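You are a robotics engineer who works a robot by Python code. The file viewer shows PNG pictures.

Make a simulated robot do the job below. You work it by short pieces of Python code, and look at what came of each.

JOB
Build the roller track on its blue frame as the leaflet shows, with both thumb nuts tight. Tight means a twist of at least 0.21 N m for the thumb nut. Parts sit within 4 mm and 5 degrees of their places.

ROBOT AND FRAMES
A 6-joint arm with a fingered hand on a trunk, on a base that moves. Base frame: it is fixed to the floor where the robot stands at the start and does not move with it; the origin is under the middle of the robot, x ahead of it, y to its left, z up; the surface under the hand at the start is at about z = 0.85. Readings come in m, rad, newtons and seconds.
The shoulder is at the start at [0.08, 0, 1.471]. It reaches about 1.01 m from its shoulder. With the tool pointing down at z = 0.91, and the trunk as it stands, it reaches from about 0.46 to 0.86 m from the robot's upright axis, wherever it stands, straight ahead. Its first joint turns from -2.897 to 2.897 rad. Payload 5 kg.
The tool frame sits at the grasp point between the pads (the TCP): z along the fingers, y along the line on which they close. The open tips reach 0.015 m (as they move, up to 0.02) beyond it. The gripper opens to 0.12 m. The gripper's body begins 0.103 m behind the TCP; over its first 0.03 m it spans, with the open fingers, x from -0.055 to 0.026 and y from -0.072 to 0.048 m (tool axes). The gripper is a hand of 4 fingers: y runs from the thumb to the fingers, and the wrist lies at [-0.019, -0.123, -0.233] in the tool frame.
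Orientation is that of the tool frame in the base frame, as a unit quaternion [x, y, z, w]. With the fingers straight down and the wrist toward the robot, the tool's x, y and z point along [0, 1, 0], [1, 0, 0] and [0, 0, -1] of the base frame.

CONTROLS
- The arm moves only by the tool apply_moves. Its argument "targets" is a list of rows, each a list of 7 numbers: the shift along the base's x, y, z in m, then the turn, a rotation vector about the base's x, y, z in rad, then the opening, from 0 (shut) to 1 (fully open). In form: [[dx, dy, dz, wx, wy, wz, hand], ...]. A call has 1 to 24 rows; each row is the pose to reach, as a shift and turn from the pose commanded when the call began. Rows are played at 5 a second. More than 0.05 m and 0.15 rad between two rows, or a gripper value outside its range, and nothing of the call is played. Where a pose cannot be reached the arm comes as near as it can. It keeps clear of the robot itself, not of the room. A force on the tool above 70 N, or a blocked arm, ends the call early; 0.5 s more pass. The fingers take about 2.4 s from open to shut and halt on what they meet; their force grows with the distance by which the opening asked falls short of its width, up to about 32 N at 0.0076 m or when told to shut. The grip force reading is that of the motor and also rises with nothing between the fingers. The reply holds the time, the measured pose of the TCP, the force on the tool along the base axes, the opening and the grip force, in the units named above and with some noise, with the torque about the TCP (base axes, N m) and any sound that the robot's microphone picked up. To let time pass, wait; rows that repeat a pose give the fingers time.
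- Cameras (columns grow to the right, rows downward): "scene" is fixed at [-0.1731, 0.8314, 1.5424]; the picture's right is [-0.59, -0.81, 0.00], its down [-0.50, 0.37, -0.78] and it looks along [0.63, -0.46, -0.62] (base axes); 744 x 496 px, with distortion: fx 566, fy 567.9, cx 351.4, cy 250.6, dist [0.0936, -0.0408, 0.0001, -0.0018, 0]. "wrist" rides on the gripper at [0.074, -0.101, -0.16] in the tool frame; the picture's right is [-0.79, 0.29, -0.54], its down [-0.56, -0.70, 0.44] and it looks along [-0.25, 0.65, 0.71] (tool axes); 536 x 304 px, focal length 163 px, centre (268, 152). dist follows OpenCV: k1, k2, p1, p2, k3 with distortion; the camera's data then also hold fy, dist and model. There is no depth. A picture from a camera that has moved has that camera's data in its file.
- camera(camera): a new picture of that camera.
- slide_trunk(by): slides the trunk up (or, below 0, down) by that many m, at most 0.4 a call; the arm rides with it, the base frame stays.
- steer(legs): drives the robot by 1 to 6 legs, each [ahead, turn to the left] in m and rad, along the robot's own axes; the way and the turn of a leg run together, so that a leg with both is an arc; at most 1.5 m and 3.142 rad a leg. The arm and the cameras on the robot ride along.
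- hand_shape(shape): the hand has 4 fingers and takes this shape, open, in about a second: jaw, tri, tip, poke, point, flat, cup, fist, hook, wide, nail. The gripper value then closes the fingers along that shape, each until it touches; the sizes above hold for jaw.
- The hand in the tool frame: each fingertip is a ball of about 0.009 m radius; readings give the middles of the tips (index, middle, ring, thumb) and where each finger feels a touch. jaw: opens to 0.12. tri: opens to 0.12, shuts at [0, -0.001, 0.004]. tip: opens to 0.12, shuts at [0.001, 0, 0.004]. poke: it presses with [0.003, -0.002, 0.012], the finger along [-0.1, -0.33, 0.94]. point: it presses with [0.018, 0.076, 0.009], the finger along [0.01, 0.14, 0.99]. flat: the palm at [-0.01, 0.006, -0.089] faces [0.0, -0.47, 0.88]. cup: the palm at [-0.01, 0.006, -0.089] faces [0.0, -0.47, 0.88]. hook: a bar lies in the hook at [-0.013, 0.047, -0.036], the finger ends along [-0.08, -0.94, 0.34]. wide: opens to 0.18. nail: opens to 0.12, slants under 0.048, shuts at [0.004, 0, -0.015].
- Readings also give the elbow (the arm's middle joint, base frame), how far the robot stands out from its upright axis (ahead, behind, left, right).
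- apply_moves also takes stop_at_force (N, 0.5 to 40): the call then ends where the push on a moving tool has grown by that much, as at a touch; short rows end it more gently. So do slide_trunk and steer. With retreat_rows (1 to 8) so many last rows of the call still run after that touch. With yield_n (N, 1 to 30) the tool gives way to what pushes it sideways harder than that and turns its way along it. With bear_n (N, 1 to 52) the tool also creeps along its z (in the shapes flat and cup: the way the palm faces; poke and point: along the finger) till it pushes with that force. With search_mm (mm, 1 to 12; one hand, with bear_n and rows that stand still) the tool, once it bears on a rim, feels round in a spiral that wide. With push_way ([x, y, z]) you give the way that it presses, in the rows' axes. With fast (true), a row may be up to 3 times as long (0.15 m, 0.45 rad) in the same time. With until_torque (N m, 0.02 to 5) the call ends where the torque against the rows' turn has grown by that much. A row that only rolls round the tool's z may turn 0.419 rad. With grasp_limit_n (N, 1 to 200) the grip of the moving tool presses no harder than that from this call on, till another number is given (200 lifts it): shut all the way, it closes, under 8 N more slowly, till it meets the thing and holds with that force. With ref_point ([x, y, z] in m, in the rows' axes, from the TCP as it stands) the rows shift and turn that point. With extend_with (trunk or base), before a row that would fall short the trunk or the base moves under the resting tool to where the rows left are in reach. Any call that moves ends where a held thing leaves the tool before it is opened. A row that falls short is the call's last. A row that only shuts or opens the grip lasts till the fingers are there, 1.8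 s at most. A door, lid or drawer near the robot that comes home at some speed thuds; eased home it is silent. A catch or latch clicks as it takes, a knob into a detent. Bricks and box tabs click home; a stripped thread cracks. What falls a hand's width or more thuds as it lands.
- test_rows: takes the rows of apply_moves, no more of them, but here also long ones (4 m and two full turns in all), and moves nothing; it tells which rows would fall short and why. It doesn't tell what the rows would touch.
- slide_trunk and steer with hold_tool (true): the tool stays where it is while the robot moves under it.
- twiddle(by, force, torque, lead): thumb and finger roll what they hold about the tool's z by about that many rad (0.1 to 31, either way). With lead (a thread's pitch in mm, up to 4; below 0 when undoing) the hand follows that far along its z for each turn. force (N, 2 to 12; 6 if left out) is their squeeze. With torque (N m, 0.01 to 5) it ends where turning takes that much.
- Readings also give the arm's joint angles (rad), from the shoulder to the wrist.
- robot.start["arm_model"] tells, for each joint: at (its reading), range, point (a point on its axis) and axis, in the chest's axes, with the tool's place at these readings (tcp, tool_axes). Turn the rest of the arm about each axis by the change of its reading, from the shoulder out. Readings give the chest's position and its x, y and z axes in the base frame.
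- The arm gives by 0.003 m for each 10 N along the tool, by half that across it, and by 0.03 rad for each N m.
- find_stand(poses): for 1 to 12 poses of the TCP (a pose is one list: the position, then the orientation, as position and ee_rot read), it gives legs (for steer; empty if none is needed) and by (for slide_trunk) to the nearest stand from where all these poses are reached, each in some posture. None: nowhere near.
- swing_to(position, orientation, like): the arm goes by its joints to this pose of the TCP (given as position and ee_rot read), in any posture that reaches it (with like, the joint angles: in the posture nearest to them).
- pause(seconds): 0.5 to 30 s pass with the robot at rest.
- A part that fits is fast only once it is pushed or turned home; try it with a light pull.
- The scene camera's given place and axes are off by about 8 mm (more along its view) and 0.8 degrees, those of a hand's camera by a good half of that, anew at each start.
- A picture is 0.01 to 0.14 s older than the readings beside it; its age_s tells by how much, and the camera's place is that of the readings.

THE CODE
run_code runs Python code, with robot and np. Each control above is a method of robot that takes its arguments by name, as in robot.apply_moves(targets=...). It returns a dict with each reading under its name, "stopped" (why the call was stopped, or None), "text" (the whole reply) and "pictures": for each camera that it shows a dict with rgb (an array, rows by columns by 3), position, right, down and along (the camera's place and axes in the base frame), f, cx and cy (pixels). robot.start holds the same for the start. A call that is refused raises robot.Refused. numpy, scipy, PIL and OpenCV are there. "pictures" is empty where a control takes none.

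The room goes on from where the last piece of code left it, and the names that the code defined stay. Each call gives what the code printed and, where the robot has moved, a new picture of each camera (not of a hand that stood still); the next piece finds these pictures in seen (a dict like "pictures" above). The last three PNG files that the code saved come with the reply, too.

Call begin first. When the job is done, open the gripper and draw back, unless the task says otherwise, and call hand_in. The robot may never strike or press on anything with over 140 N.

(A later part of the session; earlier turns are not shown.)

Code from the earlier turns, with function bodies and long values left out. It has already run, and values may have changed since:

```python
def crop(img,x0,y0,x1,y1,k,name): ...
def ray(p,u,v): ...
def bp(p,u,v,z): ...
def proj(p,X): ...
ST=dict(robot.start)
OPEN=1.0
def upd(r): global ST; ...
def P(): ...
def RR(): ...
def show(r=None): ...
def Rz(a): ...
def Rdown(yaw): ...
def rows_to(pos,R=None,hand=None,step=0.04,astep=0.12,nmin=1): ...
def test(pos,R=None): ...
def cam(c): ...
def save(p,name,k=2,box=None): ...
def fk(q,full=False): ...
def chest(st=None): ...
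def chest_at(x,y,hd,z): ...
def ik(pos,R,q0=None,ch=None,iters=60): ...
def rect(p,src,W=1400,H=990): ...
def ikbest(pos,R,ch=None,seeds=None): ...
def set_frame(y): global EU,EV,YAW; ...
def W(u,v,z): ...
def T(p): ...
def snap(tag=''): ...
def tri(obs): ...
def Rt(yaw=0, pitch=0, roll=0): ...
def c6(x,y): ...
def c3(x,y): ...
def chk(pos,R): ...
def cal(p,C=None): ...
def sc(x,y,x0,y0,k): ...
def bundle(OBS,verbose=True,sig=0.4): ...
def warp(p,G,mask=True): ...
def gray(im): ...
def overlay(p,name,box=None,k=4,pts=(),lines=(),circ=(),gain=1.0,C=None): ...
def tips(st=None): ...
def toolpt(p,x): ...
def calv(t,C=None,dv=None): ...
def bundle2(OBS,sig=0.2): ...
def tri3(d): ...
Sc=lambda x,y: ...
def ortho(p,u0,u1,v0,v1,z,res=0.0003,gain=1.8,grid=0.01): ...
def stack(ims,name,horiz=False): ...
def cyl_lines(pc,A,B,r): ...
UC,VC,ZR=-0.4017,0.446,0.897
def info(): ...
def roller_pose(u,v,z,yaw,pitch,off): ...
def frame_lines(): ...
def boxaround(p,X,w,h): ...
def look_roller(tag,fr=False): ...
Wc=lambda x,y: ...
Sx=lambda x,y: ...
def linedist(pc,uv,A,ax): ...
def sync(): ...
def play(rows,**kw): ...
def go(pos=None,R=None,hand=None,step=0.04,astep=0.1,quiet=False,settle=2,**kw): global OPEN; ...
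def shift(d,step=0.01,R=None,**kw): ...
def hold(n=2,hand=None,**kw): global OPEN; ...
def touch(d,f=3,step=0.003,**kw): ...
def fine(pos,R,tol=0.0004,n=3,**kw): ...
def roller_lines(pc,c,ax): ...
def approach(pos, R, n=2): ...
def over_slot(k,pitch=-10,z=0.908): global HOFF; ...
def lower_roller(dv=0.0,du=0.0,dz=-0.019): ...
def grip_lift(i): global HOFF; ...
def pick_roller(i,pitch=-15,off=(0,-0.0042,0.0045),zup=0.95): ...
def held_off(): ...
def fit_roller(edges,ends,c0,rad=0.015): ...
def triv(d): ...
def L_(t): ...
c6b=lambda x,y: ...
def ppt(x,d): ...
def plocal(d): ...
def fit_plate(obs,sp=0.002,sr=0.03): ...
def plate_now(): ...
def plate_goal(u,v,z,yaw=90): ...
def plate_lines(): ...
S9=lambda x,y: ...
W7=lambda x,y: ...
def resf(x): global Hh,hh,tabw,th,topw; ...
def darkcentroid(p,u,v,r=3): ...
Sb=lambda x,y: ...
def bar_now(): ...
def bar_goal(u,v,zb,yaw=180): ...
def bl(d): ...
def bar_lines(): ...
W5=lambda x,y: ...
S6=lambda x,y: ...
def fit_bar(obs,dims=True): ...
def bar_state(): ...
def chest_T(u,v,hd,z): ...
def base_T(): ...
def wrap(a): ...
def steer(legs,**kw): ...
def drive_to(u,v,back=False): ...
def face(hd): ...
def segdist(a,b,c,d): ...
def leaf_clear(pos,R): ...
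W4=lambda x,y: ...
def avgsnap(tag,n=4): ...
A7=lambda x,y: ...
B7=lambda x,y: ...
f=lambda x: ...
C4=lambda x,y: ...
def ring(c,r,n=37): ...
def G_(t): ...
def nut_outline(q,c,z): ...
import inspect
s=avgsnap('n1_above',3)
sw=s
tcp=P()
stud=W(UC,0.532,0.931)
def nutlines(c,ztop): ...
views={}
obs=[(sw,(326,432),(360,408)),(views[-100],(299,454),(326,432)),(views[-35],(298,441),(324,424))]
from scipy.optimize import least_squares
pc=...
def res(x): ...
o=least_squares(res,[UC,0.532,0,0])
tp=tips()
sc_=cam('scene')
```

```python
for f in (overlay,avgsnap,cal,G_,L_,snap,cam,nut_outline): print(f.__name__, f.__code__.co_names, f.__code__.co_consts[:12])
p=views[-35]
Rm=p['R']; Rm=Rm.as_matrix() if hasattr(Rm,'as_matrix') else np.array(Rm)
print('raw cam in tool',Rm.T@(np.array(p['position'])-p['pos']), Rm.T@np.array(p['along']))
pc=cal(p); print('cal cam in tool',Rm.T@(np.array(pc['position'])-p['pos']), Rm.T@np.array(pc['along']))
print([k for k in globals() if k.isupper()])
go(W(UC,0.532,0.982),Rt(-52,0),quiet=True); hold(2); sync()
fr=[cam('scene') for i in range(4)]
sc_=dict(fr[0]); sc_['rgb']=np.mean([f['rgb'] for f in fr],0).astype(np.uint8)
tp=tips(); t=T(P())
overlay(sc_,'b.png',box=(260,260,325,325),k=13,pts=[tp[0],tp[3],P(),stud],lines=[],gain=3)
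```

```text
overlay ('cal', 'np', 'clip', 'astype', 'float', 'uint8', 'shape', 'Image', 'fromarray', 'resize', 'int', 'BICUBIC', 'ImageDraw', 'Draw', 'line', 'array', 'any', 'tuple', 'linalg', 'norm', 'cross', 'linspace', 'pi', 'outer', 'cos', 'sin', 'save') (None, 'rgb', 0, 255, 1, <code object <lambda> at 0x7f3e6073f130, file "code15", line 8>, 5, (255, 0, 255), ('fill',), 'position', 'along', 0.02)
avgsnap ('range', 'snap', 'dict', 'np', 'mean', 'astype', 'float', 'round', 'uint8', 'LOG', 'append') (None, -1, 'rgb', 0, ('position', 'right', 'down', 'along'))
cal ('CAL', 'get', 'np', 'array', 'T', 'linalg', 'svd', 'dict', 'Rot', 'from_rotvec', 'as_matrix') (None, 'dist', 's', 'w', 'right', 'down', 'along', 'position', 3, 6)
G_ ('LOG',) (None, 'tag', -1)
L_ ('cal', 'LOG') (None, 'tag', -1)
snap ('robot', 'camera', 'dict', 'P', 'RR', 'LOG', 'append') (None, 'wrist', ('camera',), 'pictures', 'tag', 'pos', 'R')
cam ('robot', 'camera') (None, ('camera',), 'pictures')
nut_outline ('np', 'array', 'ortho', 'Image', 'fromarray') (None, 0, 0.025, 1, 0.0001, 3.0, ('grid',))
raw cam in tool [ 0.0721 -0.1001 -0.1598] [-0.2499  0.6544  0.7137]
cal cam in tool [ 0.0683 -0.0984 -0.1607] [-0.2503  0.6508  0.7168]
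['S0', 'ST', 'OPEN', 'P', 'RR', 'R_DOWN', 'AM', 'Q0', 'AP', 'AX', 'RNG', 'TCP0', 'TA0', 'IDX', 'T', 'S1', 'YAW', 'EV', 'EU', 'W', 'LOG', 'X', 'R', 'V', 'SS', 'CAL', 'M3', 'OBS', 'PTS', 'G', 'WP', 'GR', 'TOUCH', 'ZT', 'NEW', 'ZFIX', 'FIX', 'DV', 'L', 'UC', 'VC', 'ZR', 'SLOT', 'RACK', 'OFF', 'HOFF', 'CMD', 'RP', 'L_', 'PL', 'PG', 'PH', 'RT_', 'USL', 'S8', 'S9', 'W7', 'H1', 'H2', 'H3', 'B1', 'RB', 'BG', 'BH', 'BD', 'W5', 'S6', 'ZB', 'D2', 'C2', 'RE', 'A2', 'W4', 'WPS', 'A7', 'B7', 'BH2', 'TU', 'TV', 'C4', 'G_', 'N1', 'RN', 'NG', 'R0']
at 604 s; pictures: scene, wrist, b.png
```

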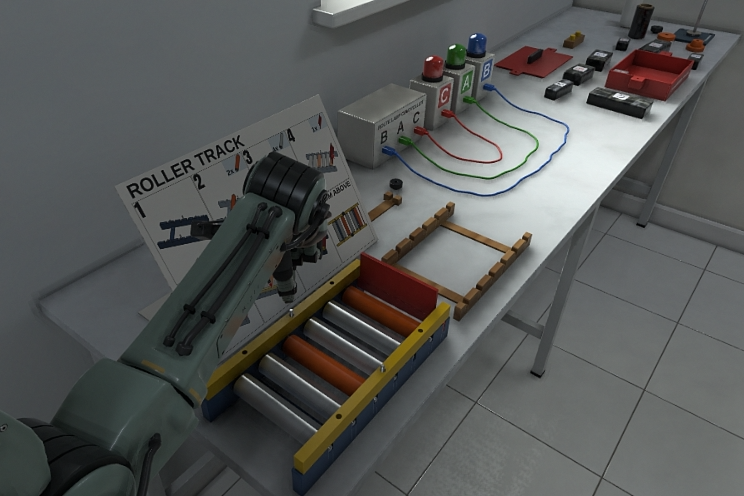

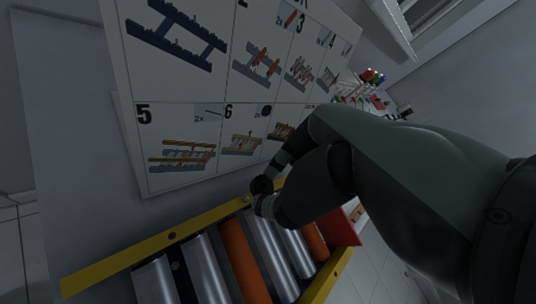

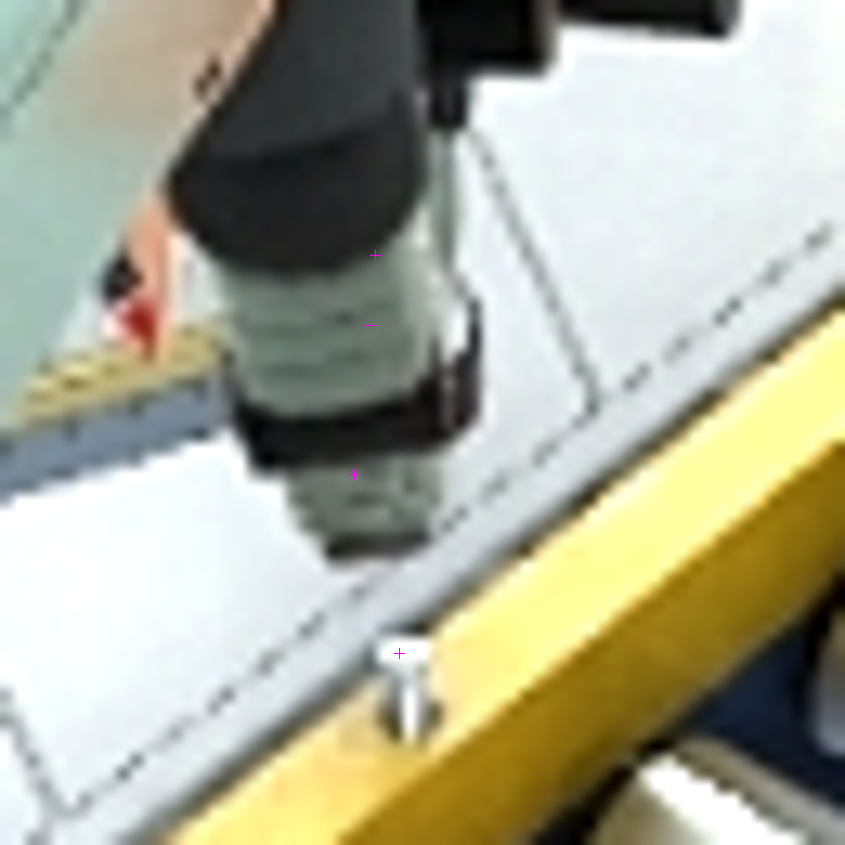

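```python
for yaw in (-118,5,15):
    print(yaw,chk(W(UC,0.532,0.982),Rt(yaw,0)),leaf_clear(W(UC,0.532,0.982),Rt(yaw,0)))
views[-52]=avgsnap('st-52',5)
for yaw in (5,-118):
    go(W(UC,0.532,0.984),Rt(yaw,0),quiet=True); hold(2); sync()
    views[yaw]=avgsnap('st%d'%yaw,6)
    info()
for yaw in (-52,5,-118):
    overlay(views[yaw],'v%d.png'%yaw,box=(232,182,262,212),k=25,pts=[stud,W(UC,0.532,0.920)],gain=2.5)
```

```text
-118 (np.float64(0.53), array([-0.8082,  0.3952,  1.1685]), array([-0.5194,  0.5725,  1.215 ])) marg 0.53 wrist 0.198 forearm 0.198 hand 0.192
5 (np.float64(0.37), array([-0.7095,  0.3587,  1.2069]), array([-0.3716,  0.4112,  1.215 ])) marg 0.37 wrist 0.365 forearm 0.353 hand 0.203
15 (np.float64(0.3), array([-0.6887,  0.3635,  1.2209]), array([-0.3511,  0.4183,  1.215 ])) marg 0.30 wrist 0.368 forearm 0.352 hand 0.201
T [-0.4002  0.5315  0.9838] F [ 0.5134 -0.0278 -0.05  ] M [ 0.0163 -0.0153 -0.02  ] w 0.0237 g 11.8 touch [[0.0008, 0.0131, 0.0046], None, None, [0.0011, -0.015, 0.0025]] stop None {}
T [-0.4019  0.5325  0.9831] F [ 0.1176 -0.4107 -0.38  ] M [-0.0124 -0.0067  0.    ] w 0.0232 g 12.3 touch [[0.001, 0.012, 0.005], None, None, [0.0021, -0.0143, 0.0025]] stop None {}
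at 616 s; pictures: scene, wrist, v-52.png, v5.png, v-118.png
```

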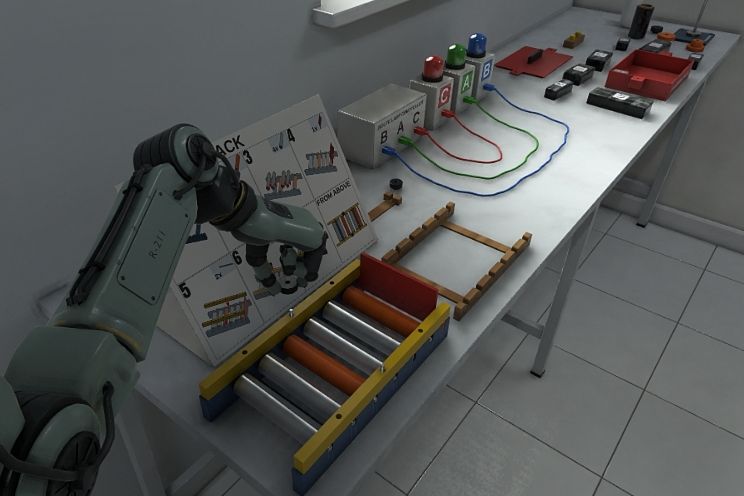

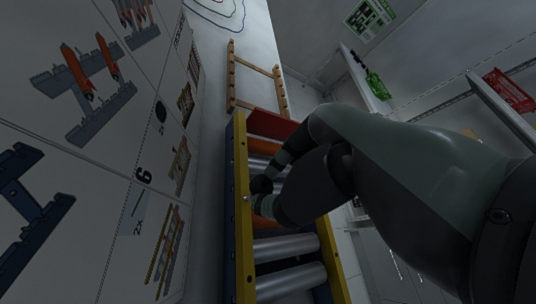

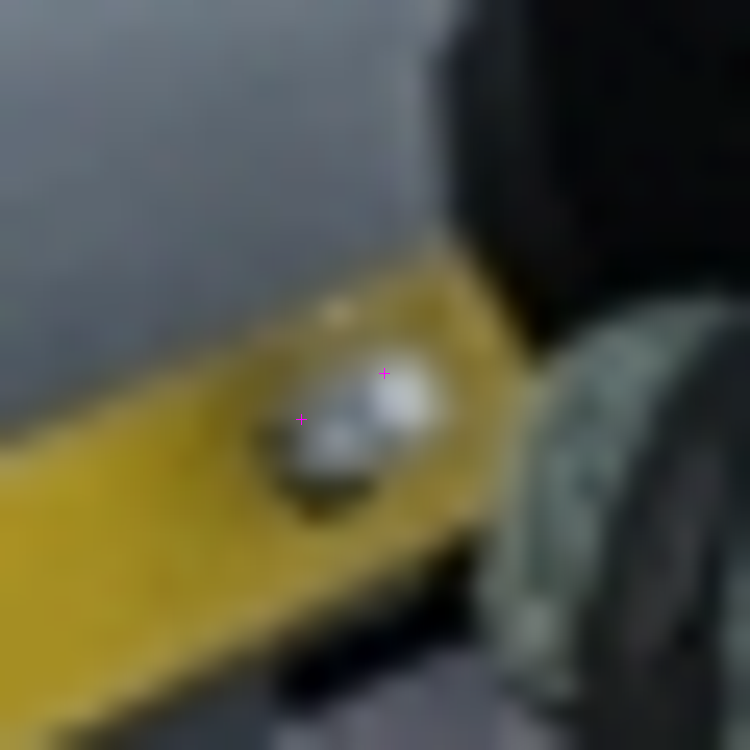

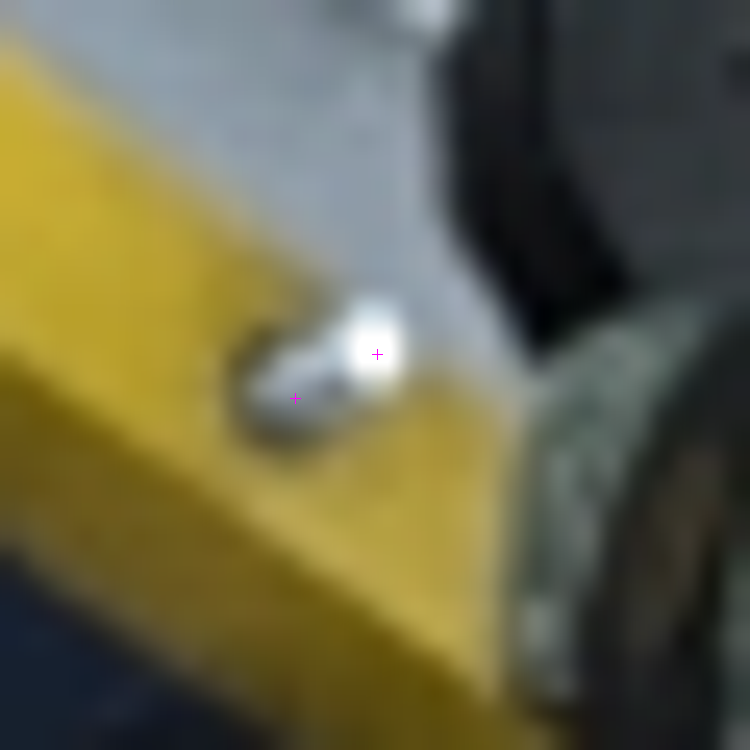

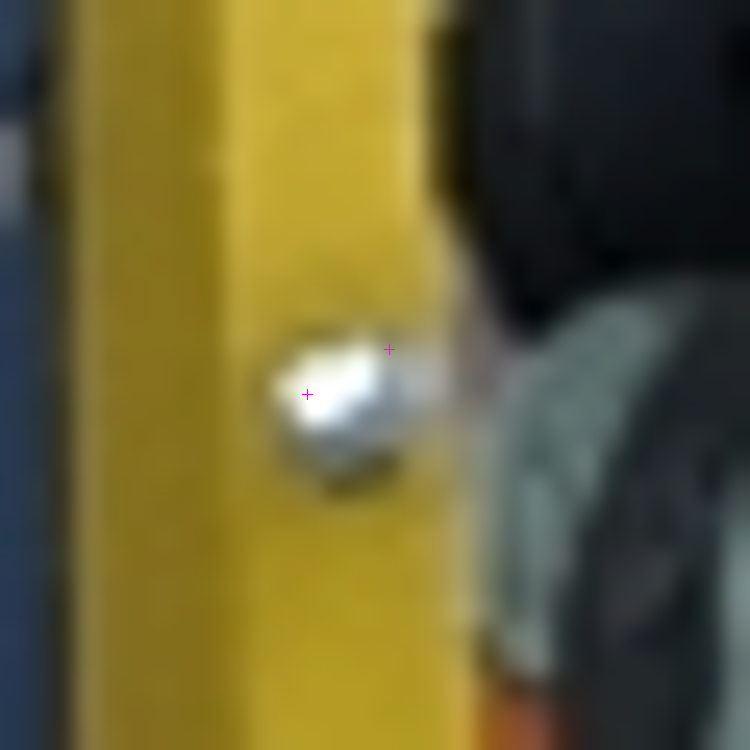

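```python
O=[(sw,sc(326,432,215,155,10),sc(360,408,215,155,10),0.7),(views[-100],sc(299,454,215,155,10),sc(326,432,215,155,10),0.7),(views[-35],sc(298,441,215,155,10),sc(324,424,215,155,10),0.7),
   (views[-52],sc(320,447,232,182,25),sc(402,398,232,182,25),1),(views[5],sc(290,392,232,182,25),sc(374,347,232,182,25),1),(views[-118],sc(338,422,232,182,25),sc(412,376,232,182,25),1)]
def res(x):
    r=[]
    for p,b,t,w in O:
        pc=cal(p)
        for px,z in ((b,0.920),(t,0.931)):
            q=np.array(proj(pc,W(x[0],x[1],z))).ravel()[:2]+x[2:4]
            r+=list(w*(q-np.array(px)))
    return r
o=least_squares(res,[UC,0.532,0,0]); print(o.x,np.round(o.fun,2))
J=o.jac; print(np.sqrt(np.diag(np.linalg.inv(J.T@J)))*0.45)
for p,b,t,w in O:
    pc=cal(p); print(T(bp(pc,*b,0.920)),T(bp(pc,*t,0.931)))
def scn(n=4):
    fr=[cam('scene') for i in range(n)]
    q=dict(fr[0]); q['rgb']=np.mean([f['rgb'] for f in fr],0).astype(np.uint8); return q
sc_=scn(5)
def meanpose(n=6):
    ps=[];fs=[];ms=[]
    for i in range(n):
        r=robot.camera(camera='wrist'); 
        if 'position' in r: ps.append(r['position'])
    return np.mean(ps,0) if ps else None
mp=meanpose(); print(mp, P())
tp=tips()
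overlay(sc_,'b.png',box=(260,260,325,325),k=13,pts=[tp[0],tp[3],P(),stud],lines=[],gain=3)
```

```text
[-0.4031  0.5313  1.1335  0.2288] [-0.52 -0.27 -0.45  0.09 -0.28 -0.58  0.11 -0.27 -0.71 -0.1  -0.24 -0.19 -0.19 -0.07 -0.14  0.07  0.42  0.35  0.31  0.38  0.37  0.07  0.71  0.13]
[0.0003 0.0003 0.2104 0.2315]
[-0.4012  0.5289  0.92  ] [-0.4009  0.5296  0.931 ]
[-0.4038  0.5286  0.92  ] [-0.4034  0.5297  0.931 ]
[-0.3997  0.5304  0.92  ] [-0.4009  0.5304  0.931 ]
[-0.4013  0.5301  0.92  ] [-0.4013  0.5304  0.931 ]
[-0.4022  0.5322  0.92  ] [-0.4021  0.5323  0.931 ]
[-0.4033  0.5301  0.92  ] [-0.4032  0.5307  0.931 ]
None [0.3955 0.5373 0.9831]
at 616 s; pictures: b.png
```

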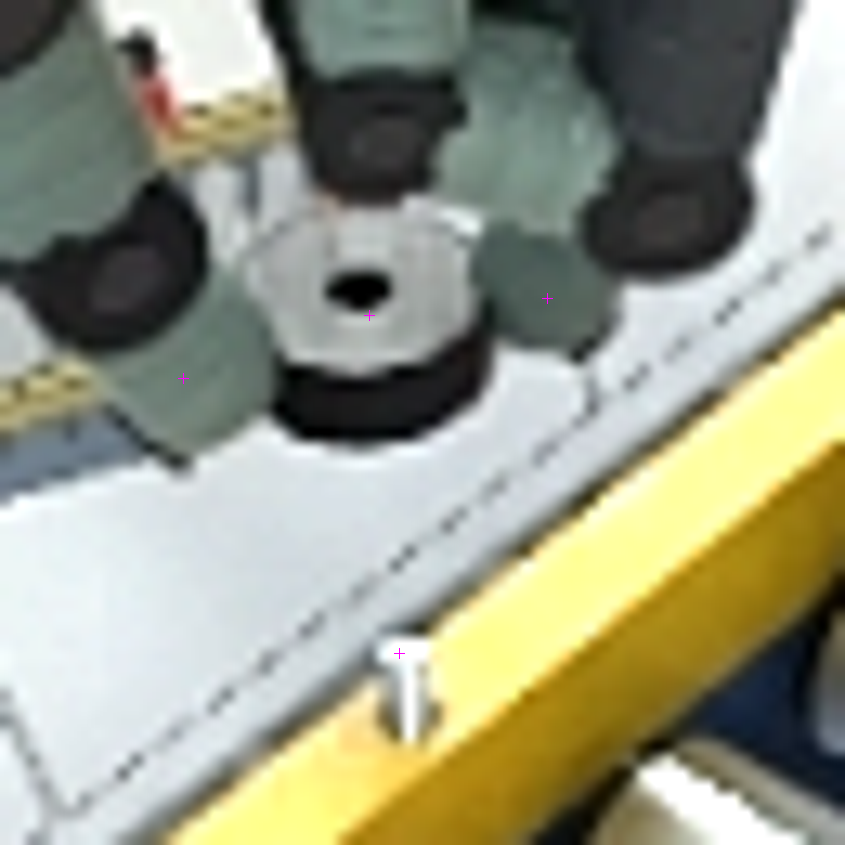

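```python
def M(R): return R.as_matrix() if hasattr(R,'as_matrix') else np.array(R)
NO=np.array([0.0027,-0.0014,0])
SF=np.array([-0.4027,0.5315])
R1=Rt(-105,0)
def tcp_for(c,z,R,off): return W(c[0],c[1],z)-M(R)@off
go(tcp_for(SF,0.965,R1,NO),R1,step=0.01,quiet=True); hold(2); sync()
go(tcp_for(SF,0.9525,R1,NO),R1,step=0.004,quiet=True); hold(2); sync()
approach(tcp_for(SF,0.9525,R1,NO),R1)
def mpos(n=5):
    ps=[];fs=[];ms=[];qs=[]
    for i in range(n):
        r=robot.pause(seconds=0.5); upd(r); ps.append(r['position']); ms.append(r['moment']); fs.append(r.get('mean force',r.get('mean_force',r['contact_force'])))
    return np.mean(ps,0),np.mean(fs,0),np.mean(ms,0)
print(ST.keys())
mp,mf,mm=mpos()
print('nut axis',T(mp+M(RR())@NO),mf,mm)
sc_=scn(5); tp=tips()
overlay(sc_,'b.png',box=(262,275,322,335),k=14,pts=[mp+M(RR())@NO+[0,0,0.001],W(*SF,0.931),W(*SF,mp[2]+0.001)],gain=3)
sw2=avgsnap('n1_low',4)
overlay(sw2,'a.png',box=(230,165,290,215),k=15,pts=[W(*SF,0.920),W(*SF,mp[2]+0.001)],gain=3)
```

```text
dict_keys(['stopped', 'text', 'clock', 'position', 'ee_rot', 'contact_force', 'mean force', 'moment', 'width', 'grip_force', 'shape', 'fingertips', 'touch', 'joint angles', 'elbow', "joints allow a turn about the tool's z of", 'trunk travel left (down, up)', 'robot x, y, heading', 'stands out', 'chest position', 'chest axes', 'pictures', 'short'])
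nut axis [-0.4028  0.531   0.9533] [ 0.218  0.14  -0.06 ] [ 0.014 -0.01  -0.004]
at 626 s; pictures: scene, wrist, b.png, a.png
```

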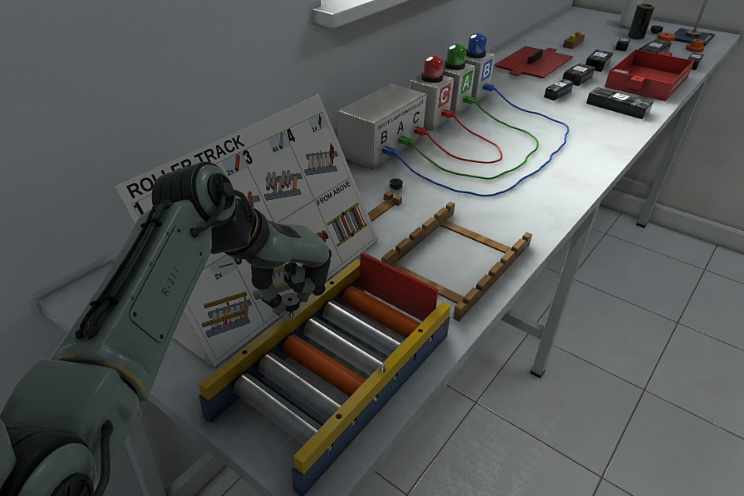

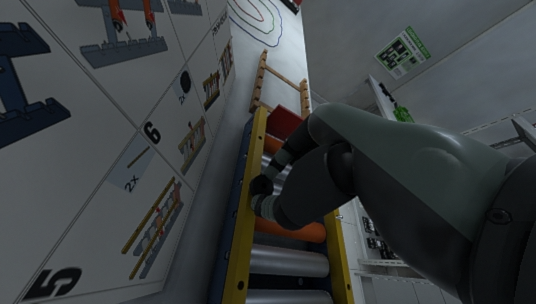

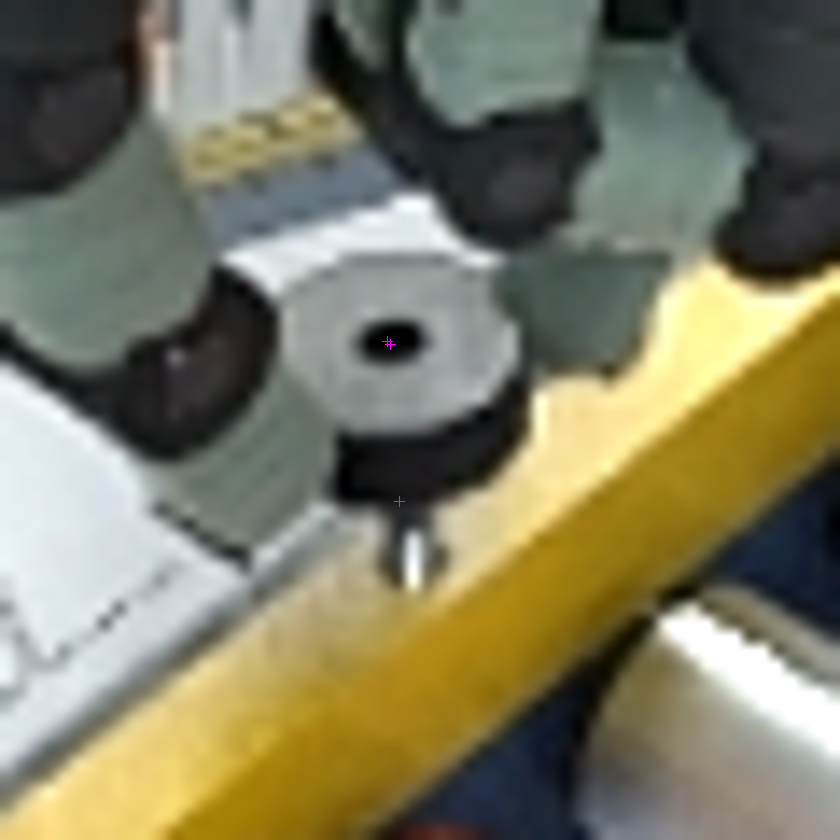

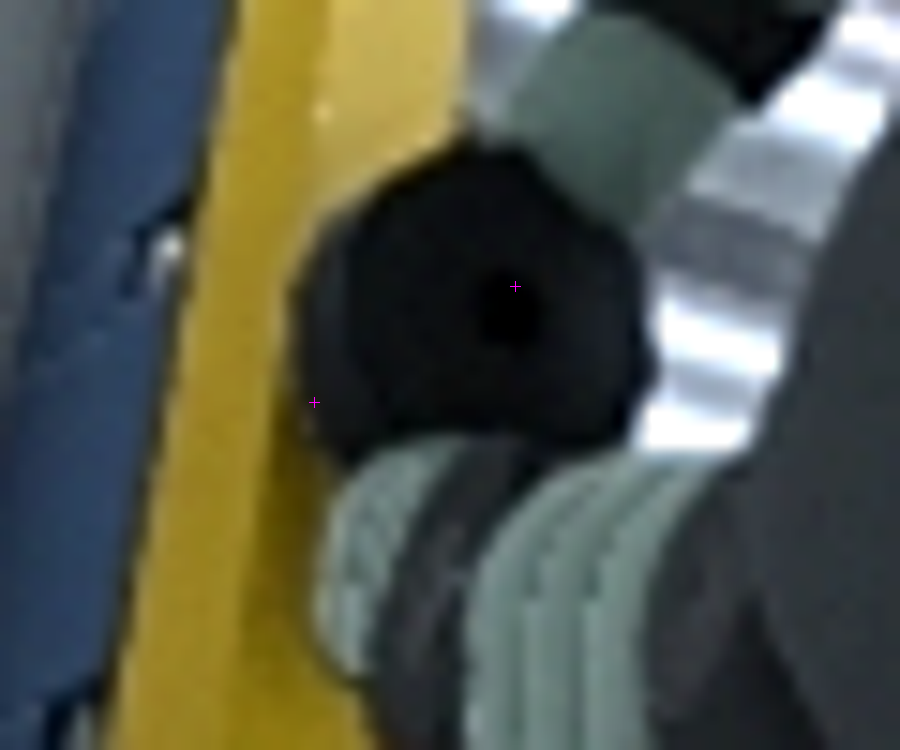

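```python
for i in range(10):
    r=play([[0,0,-0.001,0,0,0,OPEN]]*3)
    print(i,np.round(T(P()),4),ST.get('mean force'),ST['contact_force'],ST['moment'],ST['stopped'])
    f=ST.get('mean force',ST['contact_force'])
    if abs(f[2])>1.8: break
sync()
sc_=scn(4)
overlay(sc_,'b.png',box=(262,275,322,335),k=14,pts=[W(*SF,0.931),W(*SF,P()[2]+0.001)],gain=3)
```

```text
0 [-0.402   0.5292  0.9521] [-0.35, -0.06, 0.1] [0.1, 0.7, 0.3] [-0.01, 0.01, 0.0] None
1 [-0.4021  0.5291  0.9522] [-0.59, 0.13, -0.11] [-0.4, 0.3, -0.3] [-0.01, 0.0, -0.01] None
2 [-0.4013  0.5279  0.9487] [0.41, -0.4, 0.08] [0.3, 0.6, -0.3] [-0.01, -0.01, 0.02] None
3 [-0.4018  0.5289  0.9486] [-0.32, 0.06, -0.49] [-0.7, 0.1, -0.1] [0.02, 0.01, 0.01] None
4 [-0.4017  0.5298  0.9474] [-0.22, 0.1, -0.09] [-0.8, -0.4, 0.0] [0.02, 0.0, 0.01] None
5 [-0.4026  0.529   0.9465] [-0.13, -0.18, -0.52] [-0.6, 0.0, 0.3] [0.01, -0.02, 0.02] None
6 [-0.4018  0.5283  0.9451] [0.0, -0.01, -0.2] [0.4, 0.3, -0.8] [0.02, -0.02, 0.03] None
7 [-0.4021  0.5288  0.9434] [-0.5, -0.18, -0.09] [-0.3, -0.6, 0.3] [0.01, 0.01, 0.01] None
8 [-0.4015  0.5276  0.9422] [-1.4, 0.48, -0.42] [-1.8, 0.6, -0.7] [-0.02, -0.03, 0.01] None
9 [-0.4013  0.5277  0.9419] [-1.63, 1.22, 0.91] [-1.6, 1.0, 1.9] [-0.01, 0.04, -0.03] None
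at 633 s; pictures: scene, wrist, b.png
```

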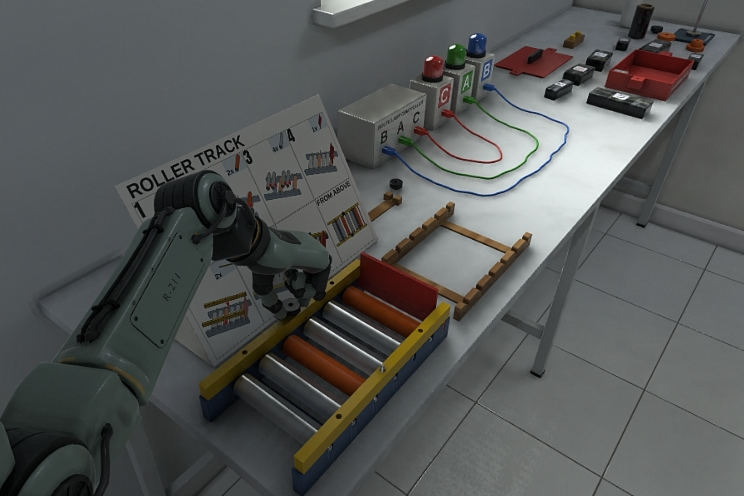

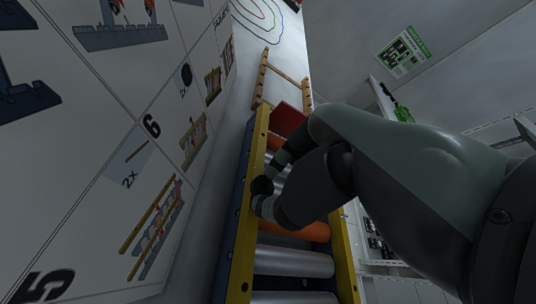

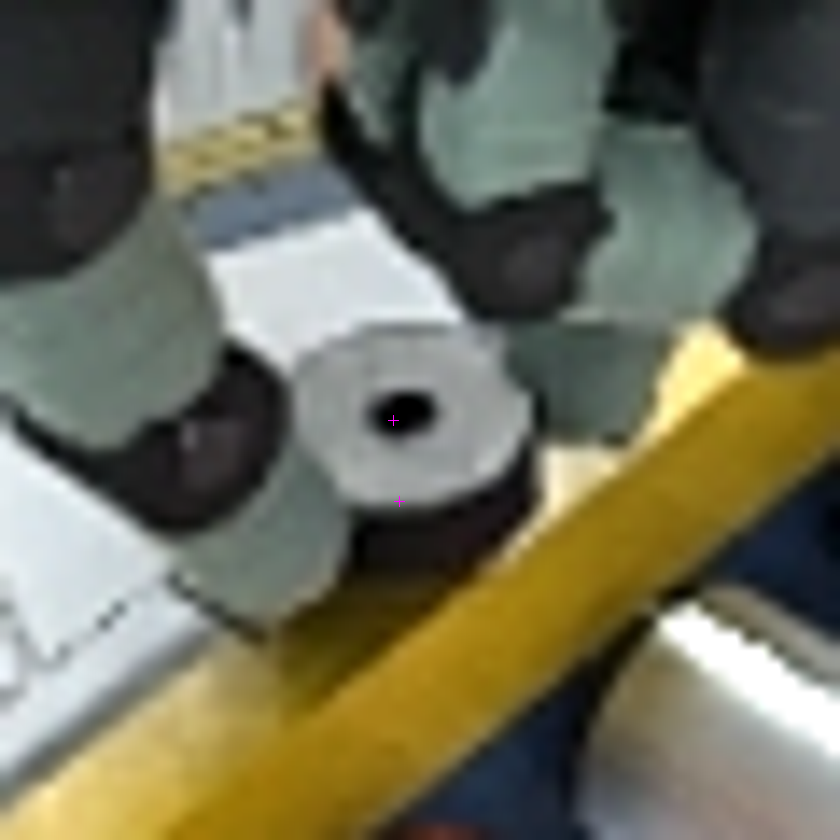

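```python
def TV_(d): return T(np.array(d)+W(0,0,0))-T(W(0,0,0))
def WV(u,v,z=0): return W(u,v,z)-W(0,0,0)
d=WV(-0.0004,-0.0003,0)
r=play([[d[0],d[1],0,0,0,0,OPEN]]*4); print(np.round(T(P()),4),TV_(ST['mean force']))
for i in range(8):
    r=play([[0,0,-0.0006,0,0,0,OPEN]]*4)
    f=TV_(ST['mean force'])
    print(i,np.round(T(P()),4),np.round(f,2),ST['moment'],ST['width'],ST['stopped'],[l for l in ST['text'].split('\n') if 'sound' in l or 'hear' in l])
    if abs(f[2])>3: break
sync()
sc_=scn(4)
overlay(sc_,'b.png',box=(262,275,322,335),k=14,pts=[W(*SF,0.931),W(*SF,P()[2]+0.001)],gain=3)
```

```text
[-0.4018  0.5275  0.9425] [-1.8752 -1.2149  1.25  ]
0 [-0.402   0.5273  0.9424] [-1.12 -0.76  2.05] [0.01, 0.01, 0.02] 0.0234 None []
1 [-0.402   0.5273  0.9424] [-0.74 -0.52  2.47] [-0.03, -0.02, 0.01] 0.0234 None []
2 [-0.402   0.5273  0.9422] [-0.43 -0.38  4.31] [0.02, -0.03, 0.01] 0.0234 None []
at 636 s; pictures: scene, wrist, b.png
```

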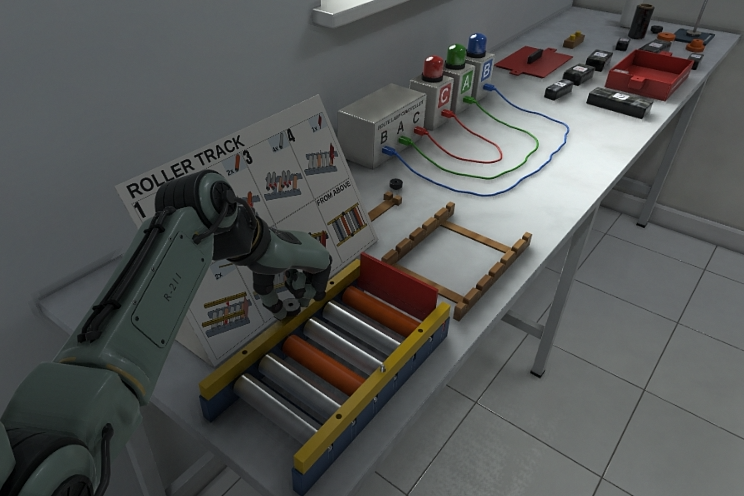

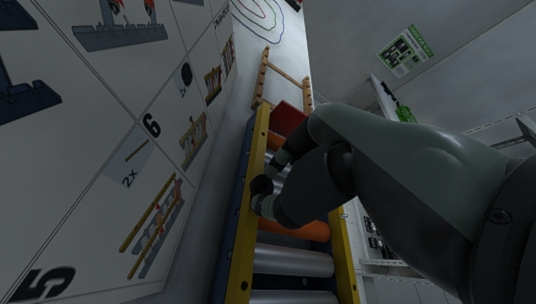

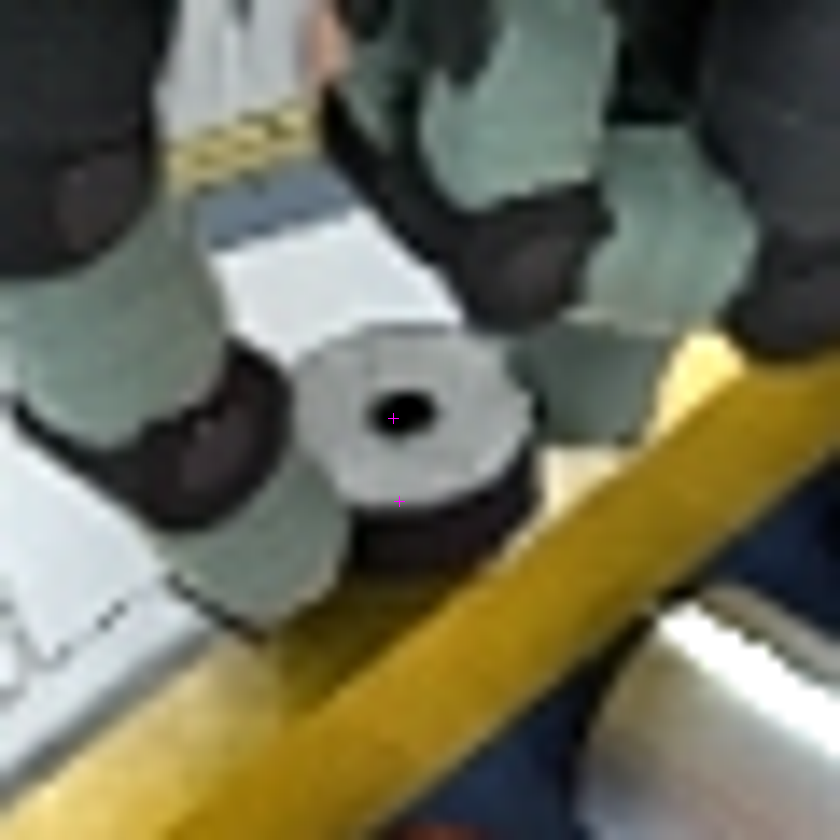

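```python
r=play([[0,0,0.0008,0,0,0,OPEN]]*4); print(TV_(ST['mean force']))
axis=T(P()+M(RR())@NO); print('axis',axis)
hold(6,hand=0.33); info(); sync()
sc_=scn(4)
overlay(sc_,'a.png',box=(262,275,322,335),k=14,pts=[W(*SF,0.931),W(*SF,0.9433)],gain=3)
SF=np.array([-0.4027,0.5307])
R2=Rt(-92,0)
go(W(*SF,0.944),R2,step=0.003,astep=0.05,quiet=True); hold(2); sync(); approach(W(*SF,0.944),R2)
mp,mf,mm=mpos(3); print(T(mp),mf,mm, ST['fingertips'])
sc_=scn(4)
overlay(sc_,'b.png',box=(262,275,322,335),k=14,pts=[W(*SF,0.931),W(*SF,0.9433),tips()[0],tips()[3]],gain=3)
sw2=avgsnap('n1_open',4)
overlay(sw2,'c.png',box=(230,160,295,220),k=14,pts=[W(*SF,0.9433),tips()[0],tips()[3]],gain=3)
```

```text
[-0.3786 -0.4298  3.15  ]
axis [-0.4027  0.5302  0.9423]
T [-0.4025  0.5291  0.942 ] F [ 0.2194 -0.0341  0.65  ] M [ 0.0192 -0.0057  0.01  ] w 0.0392 g 0.1 touch None stop None {}
[-0.4016  0.5298  0.9449] [-0.01    0.1333  0.1133] [ 0.0033  0.0033 -0.0133] [[-0.0003, 0.0294, 0.0057], [-0.0109, -0.0043, -0.0561], [-0.0327, -0.0096, -0.0643], [-0.0002, -0.0305, 0.0038]]
at 647 s; pictures: scene, wrist, a.png, b.png, c.png
```

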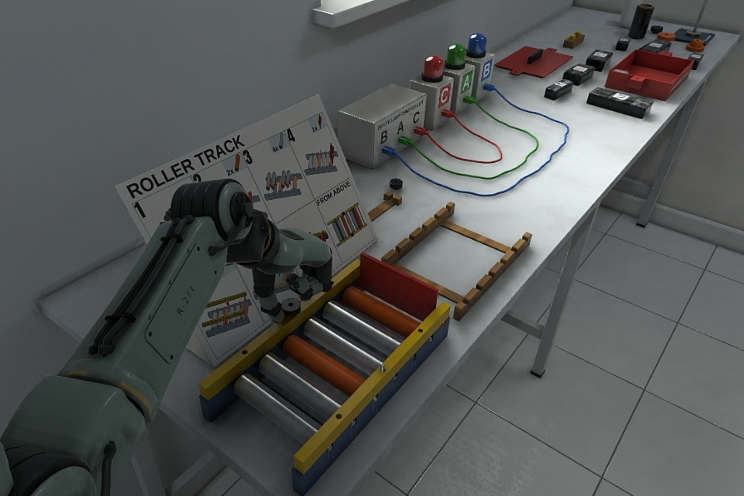

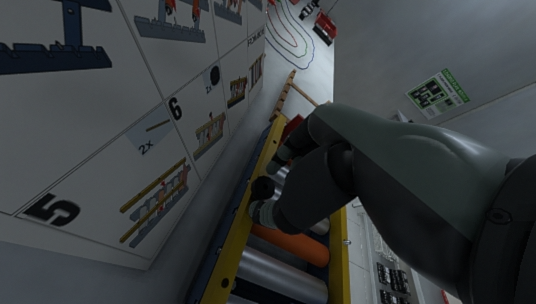

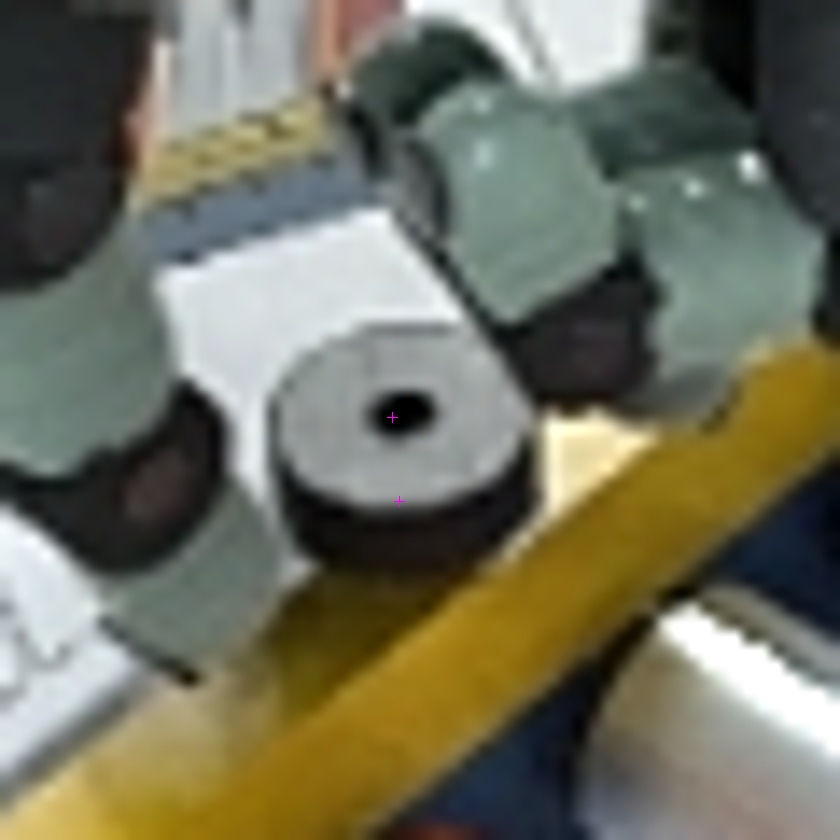

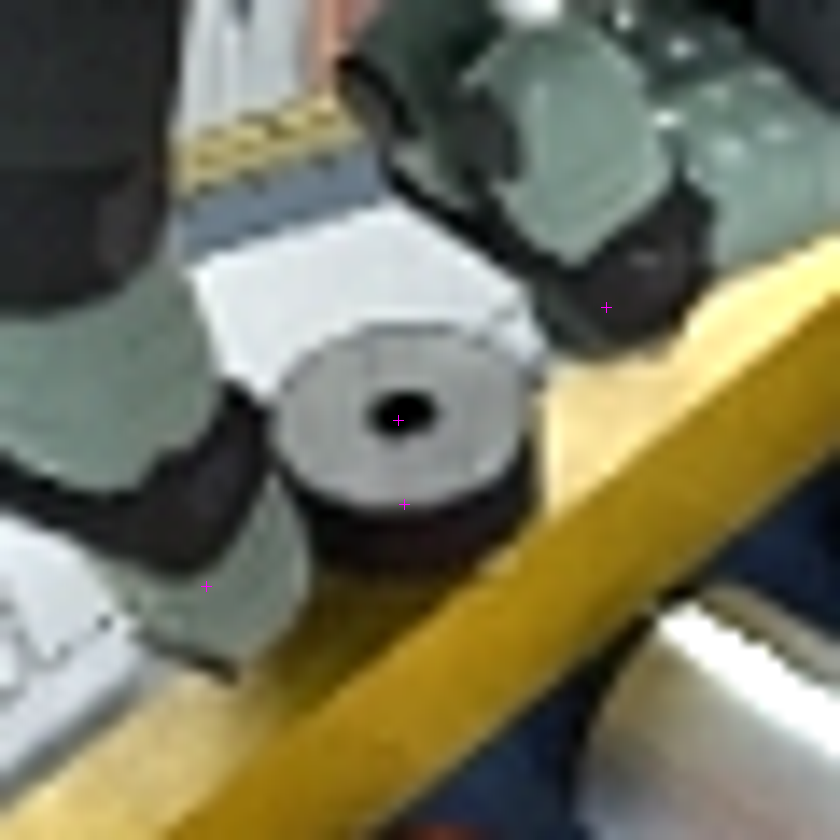

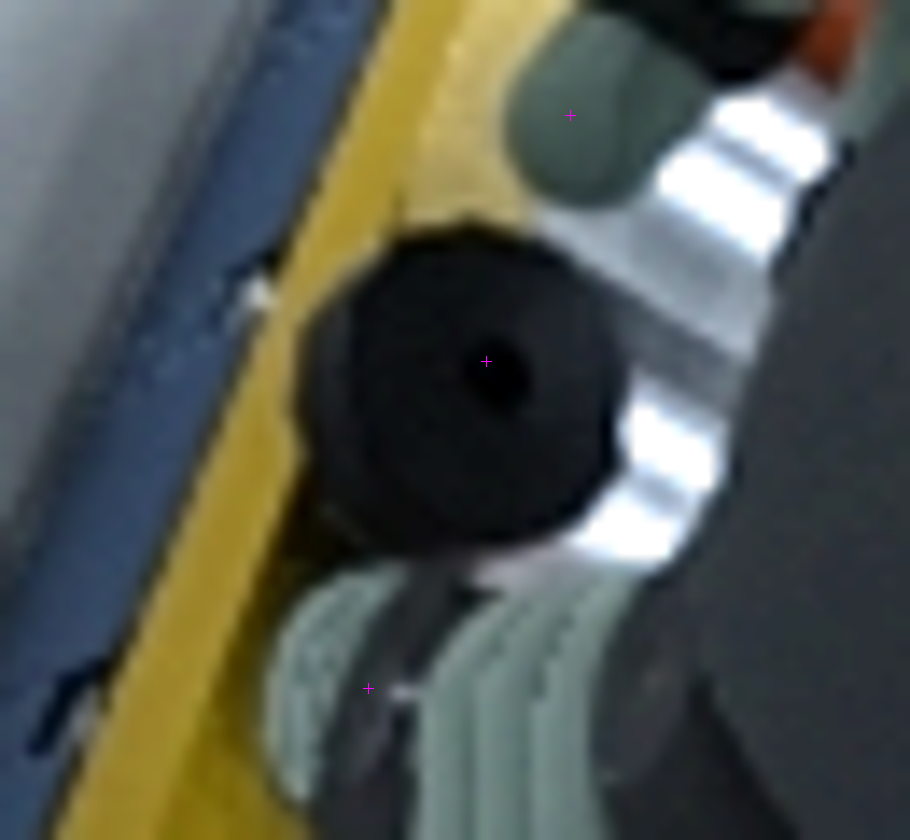

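```python
def holepx(q,u,v,r=4):
    g=q['rgb'].astype(float).mean(2)
    for it in range(3):
        x0,y0=int(round(u)),int(round(v))
        ys,xs=np.mgrid[y0-r:y0+r+1,x0-r:x0+r+1]
        w=g[y0-r:y0+r+1,x0-r:x0+r+1]
        m=((xs-u)**2/(r+0.2)**2+(ys-v)**2/(r*0.75+0.2)**2)<=1
        hi=np.percentile(w[m],85)
        ww=np.clip(hi*0.85-w,0,None)*m
        u,v=(ww*xs).sum()/ww.sum(),(ww*ys).sum()/ww.sum()
    return np.array([u,v])
h0=holepx(sc_,*sc(402,413,262,275,14)); print(h0)
r=robot.twiddle(by=6.28,force=6,torque=0.12,lead=1.0); upd(r); print(r['text'])
sc_=scn(5); h1=holepx(sc_,*h0); print(h1,h1-h0, T(P()))
overlay(sc_,'b.png',box=(262,275,322,335),k=14,pts=[W(*SF,0.931),W(*SF,0.9433),tips()[0],tips()[3]],gain=3)
```

```text
[290.2743 304.1057]
clock: 669.8
position: [0.393, 0.5364, 0.9444]
ee_rot: [0.992, 0.128, 0.0, 0.0]
contact_force: [0.8, 0.3, 0.7]
mean force: [0.02, -0.48, 0.12]
moment: [-0.03, 0.02, -0.03]
width: 0.0217
grip_force: 0.1
shape: tip
fingertips: [[0.0103, 0.0226, 0.0051], [-0.0103, -0.0034, -0.0596], [-0.0329, -0.0068, -0.0699], [-0.0093, -0.024, 0.0039]]
joint angles: [0.234, 0.143, 0.0, 1.595, -0.309, -1.166, 0.517]
elbow: [0.1168, 0.903, 1.1607]
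trunk travel left (down, up): [-0.834, 0.006]
robot x, y, heading: [-0.0164, 1.0213, -0.601]
stands out: [0.668, 0.296, 0.338, 0.338]
chest position: [-0.0167, 1.0211, 1.5553]
chest axes: [[0.8249, -0.5653, -0.0001], [0.5653, 0.8249, 0.0], [0.0, 0.0, 1.0]]
fingers rolled: 6.266
strokes: 10
[291.441  304.9988] [1.1667 0.8931] [-0.4018  0.5299  0.9444]
at 670 s; pictures: scene, wrist, b.png
```

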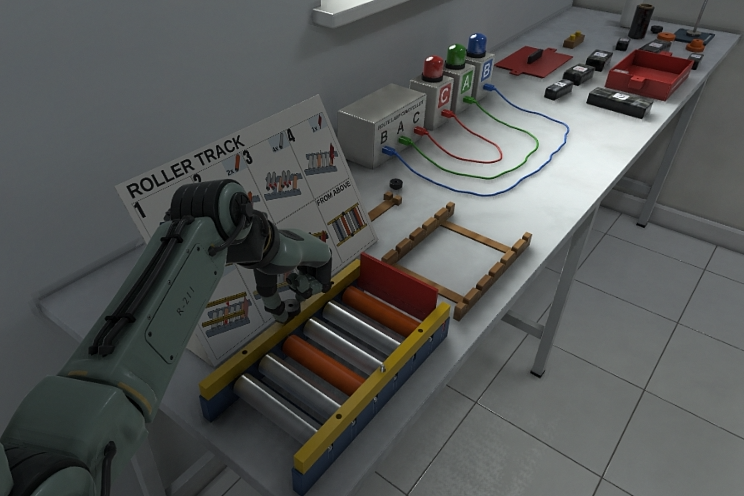

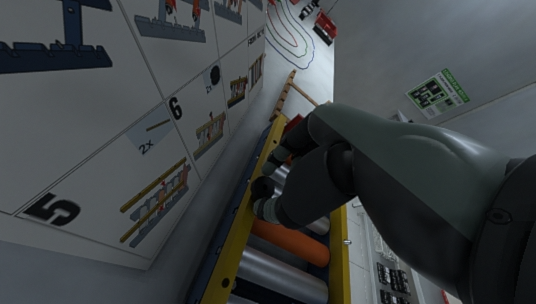

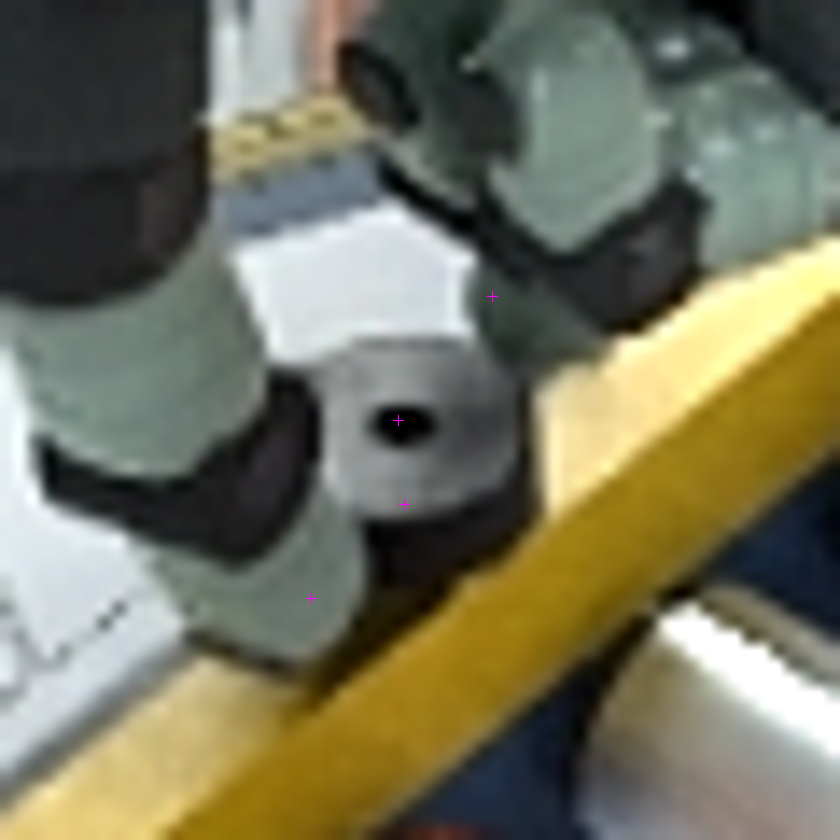

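```python
hold(3,hand=0.31); sync()
go(W(*SF,0.9412),R2,step=0.002,quiet=True); hold(2); sync(); approach(W(*SF,0.9412),R2)
mp,mf,mm=mpos(2); print(T(mp),mf,mm, ST['fingertips'])
r=robot.twiddle(by=6.28,force=6,torque=0.12,lead=1.5); upd(r); print(r['text'])
sc_=scn(5); h2=holepx(sc_,h0[0],h1[1]+0.8,3); print(h2,h2-h0, T(P()))
overlay(sc_,'b.png',box=(262,275,322,335),k=14,pts=[W(*SF,0.931),W(*SF,0.9433),tips()[0],tips()[3]],gain=3)
```

```text
[-0.4025  0.5313  0.9415] [-0.14   0.21   0.015] [-0.015 -0.005 -0.01 ] [[0.0016, 0.0274, 0.0047], [-0.0121, -0.0045, -0.0564], [-0.0337, -0.0095, -0.0654], [0.0, -0.0291, 0.0041]]
clock: 699.9
position: [0.3938, 0.5378, 0.9412]
ee_rot: [0.992, 0.124, -0.001, 0.001]
contact_force: [-0.6, -1.5, -0.5]
mean force: [-0.45, -0.03, -0.03]
moment: [-0.01, -0.01, 0.0]
width: 0.0267
grip_force: 0.1
shape: tip
fingertips: [[0.0099, 0.0238, 0.0046], [-0.0115, -0.003, -0.0608], [-0.0326, -0.0062, -0.0706], [-0.0093, -0.0242, 0.004]]
joint angles: [0.23, 0.145, 0.0, 1.583, -0.316, -1.159, 0.532]
elbow: [0.1143, 0.9041, 1.1591]
trunk travel left (down, up): [-0.834, 0.006]
robot x, y, heading: [-0.0164, 1.0213, -0.601]
stands out: [0.669, 0.296, 0.338, 0.338]
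chest position: [-0.0168, 1.0211, 1.5553]
chest axes: [[0.8249, -0.5652, 0.0], [0.5652, 0.8249, 0.0001], [0.0, -0.0001, 1.0]]
fingers rolled: 6.301
strokes: 10
[290.7316 305.5374] [0.4573 1.4317] [-0.4029  0.531   0.9412]
at 700 s; pictures: scene, wrist, b.png
```

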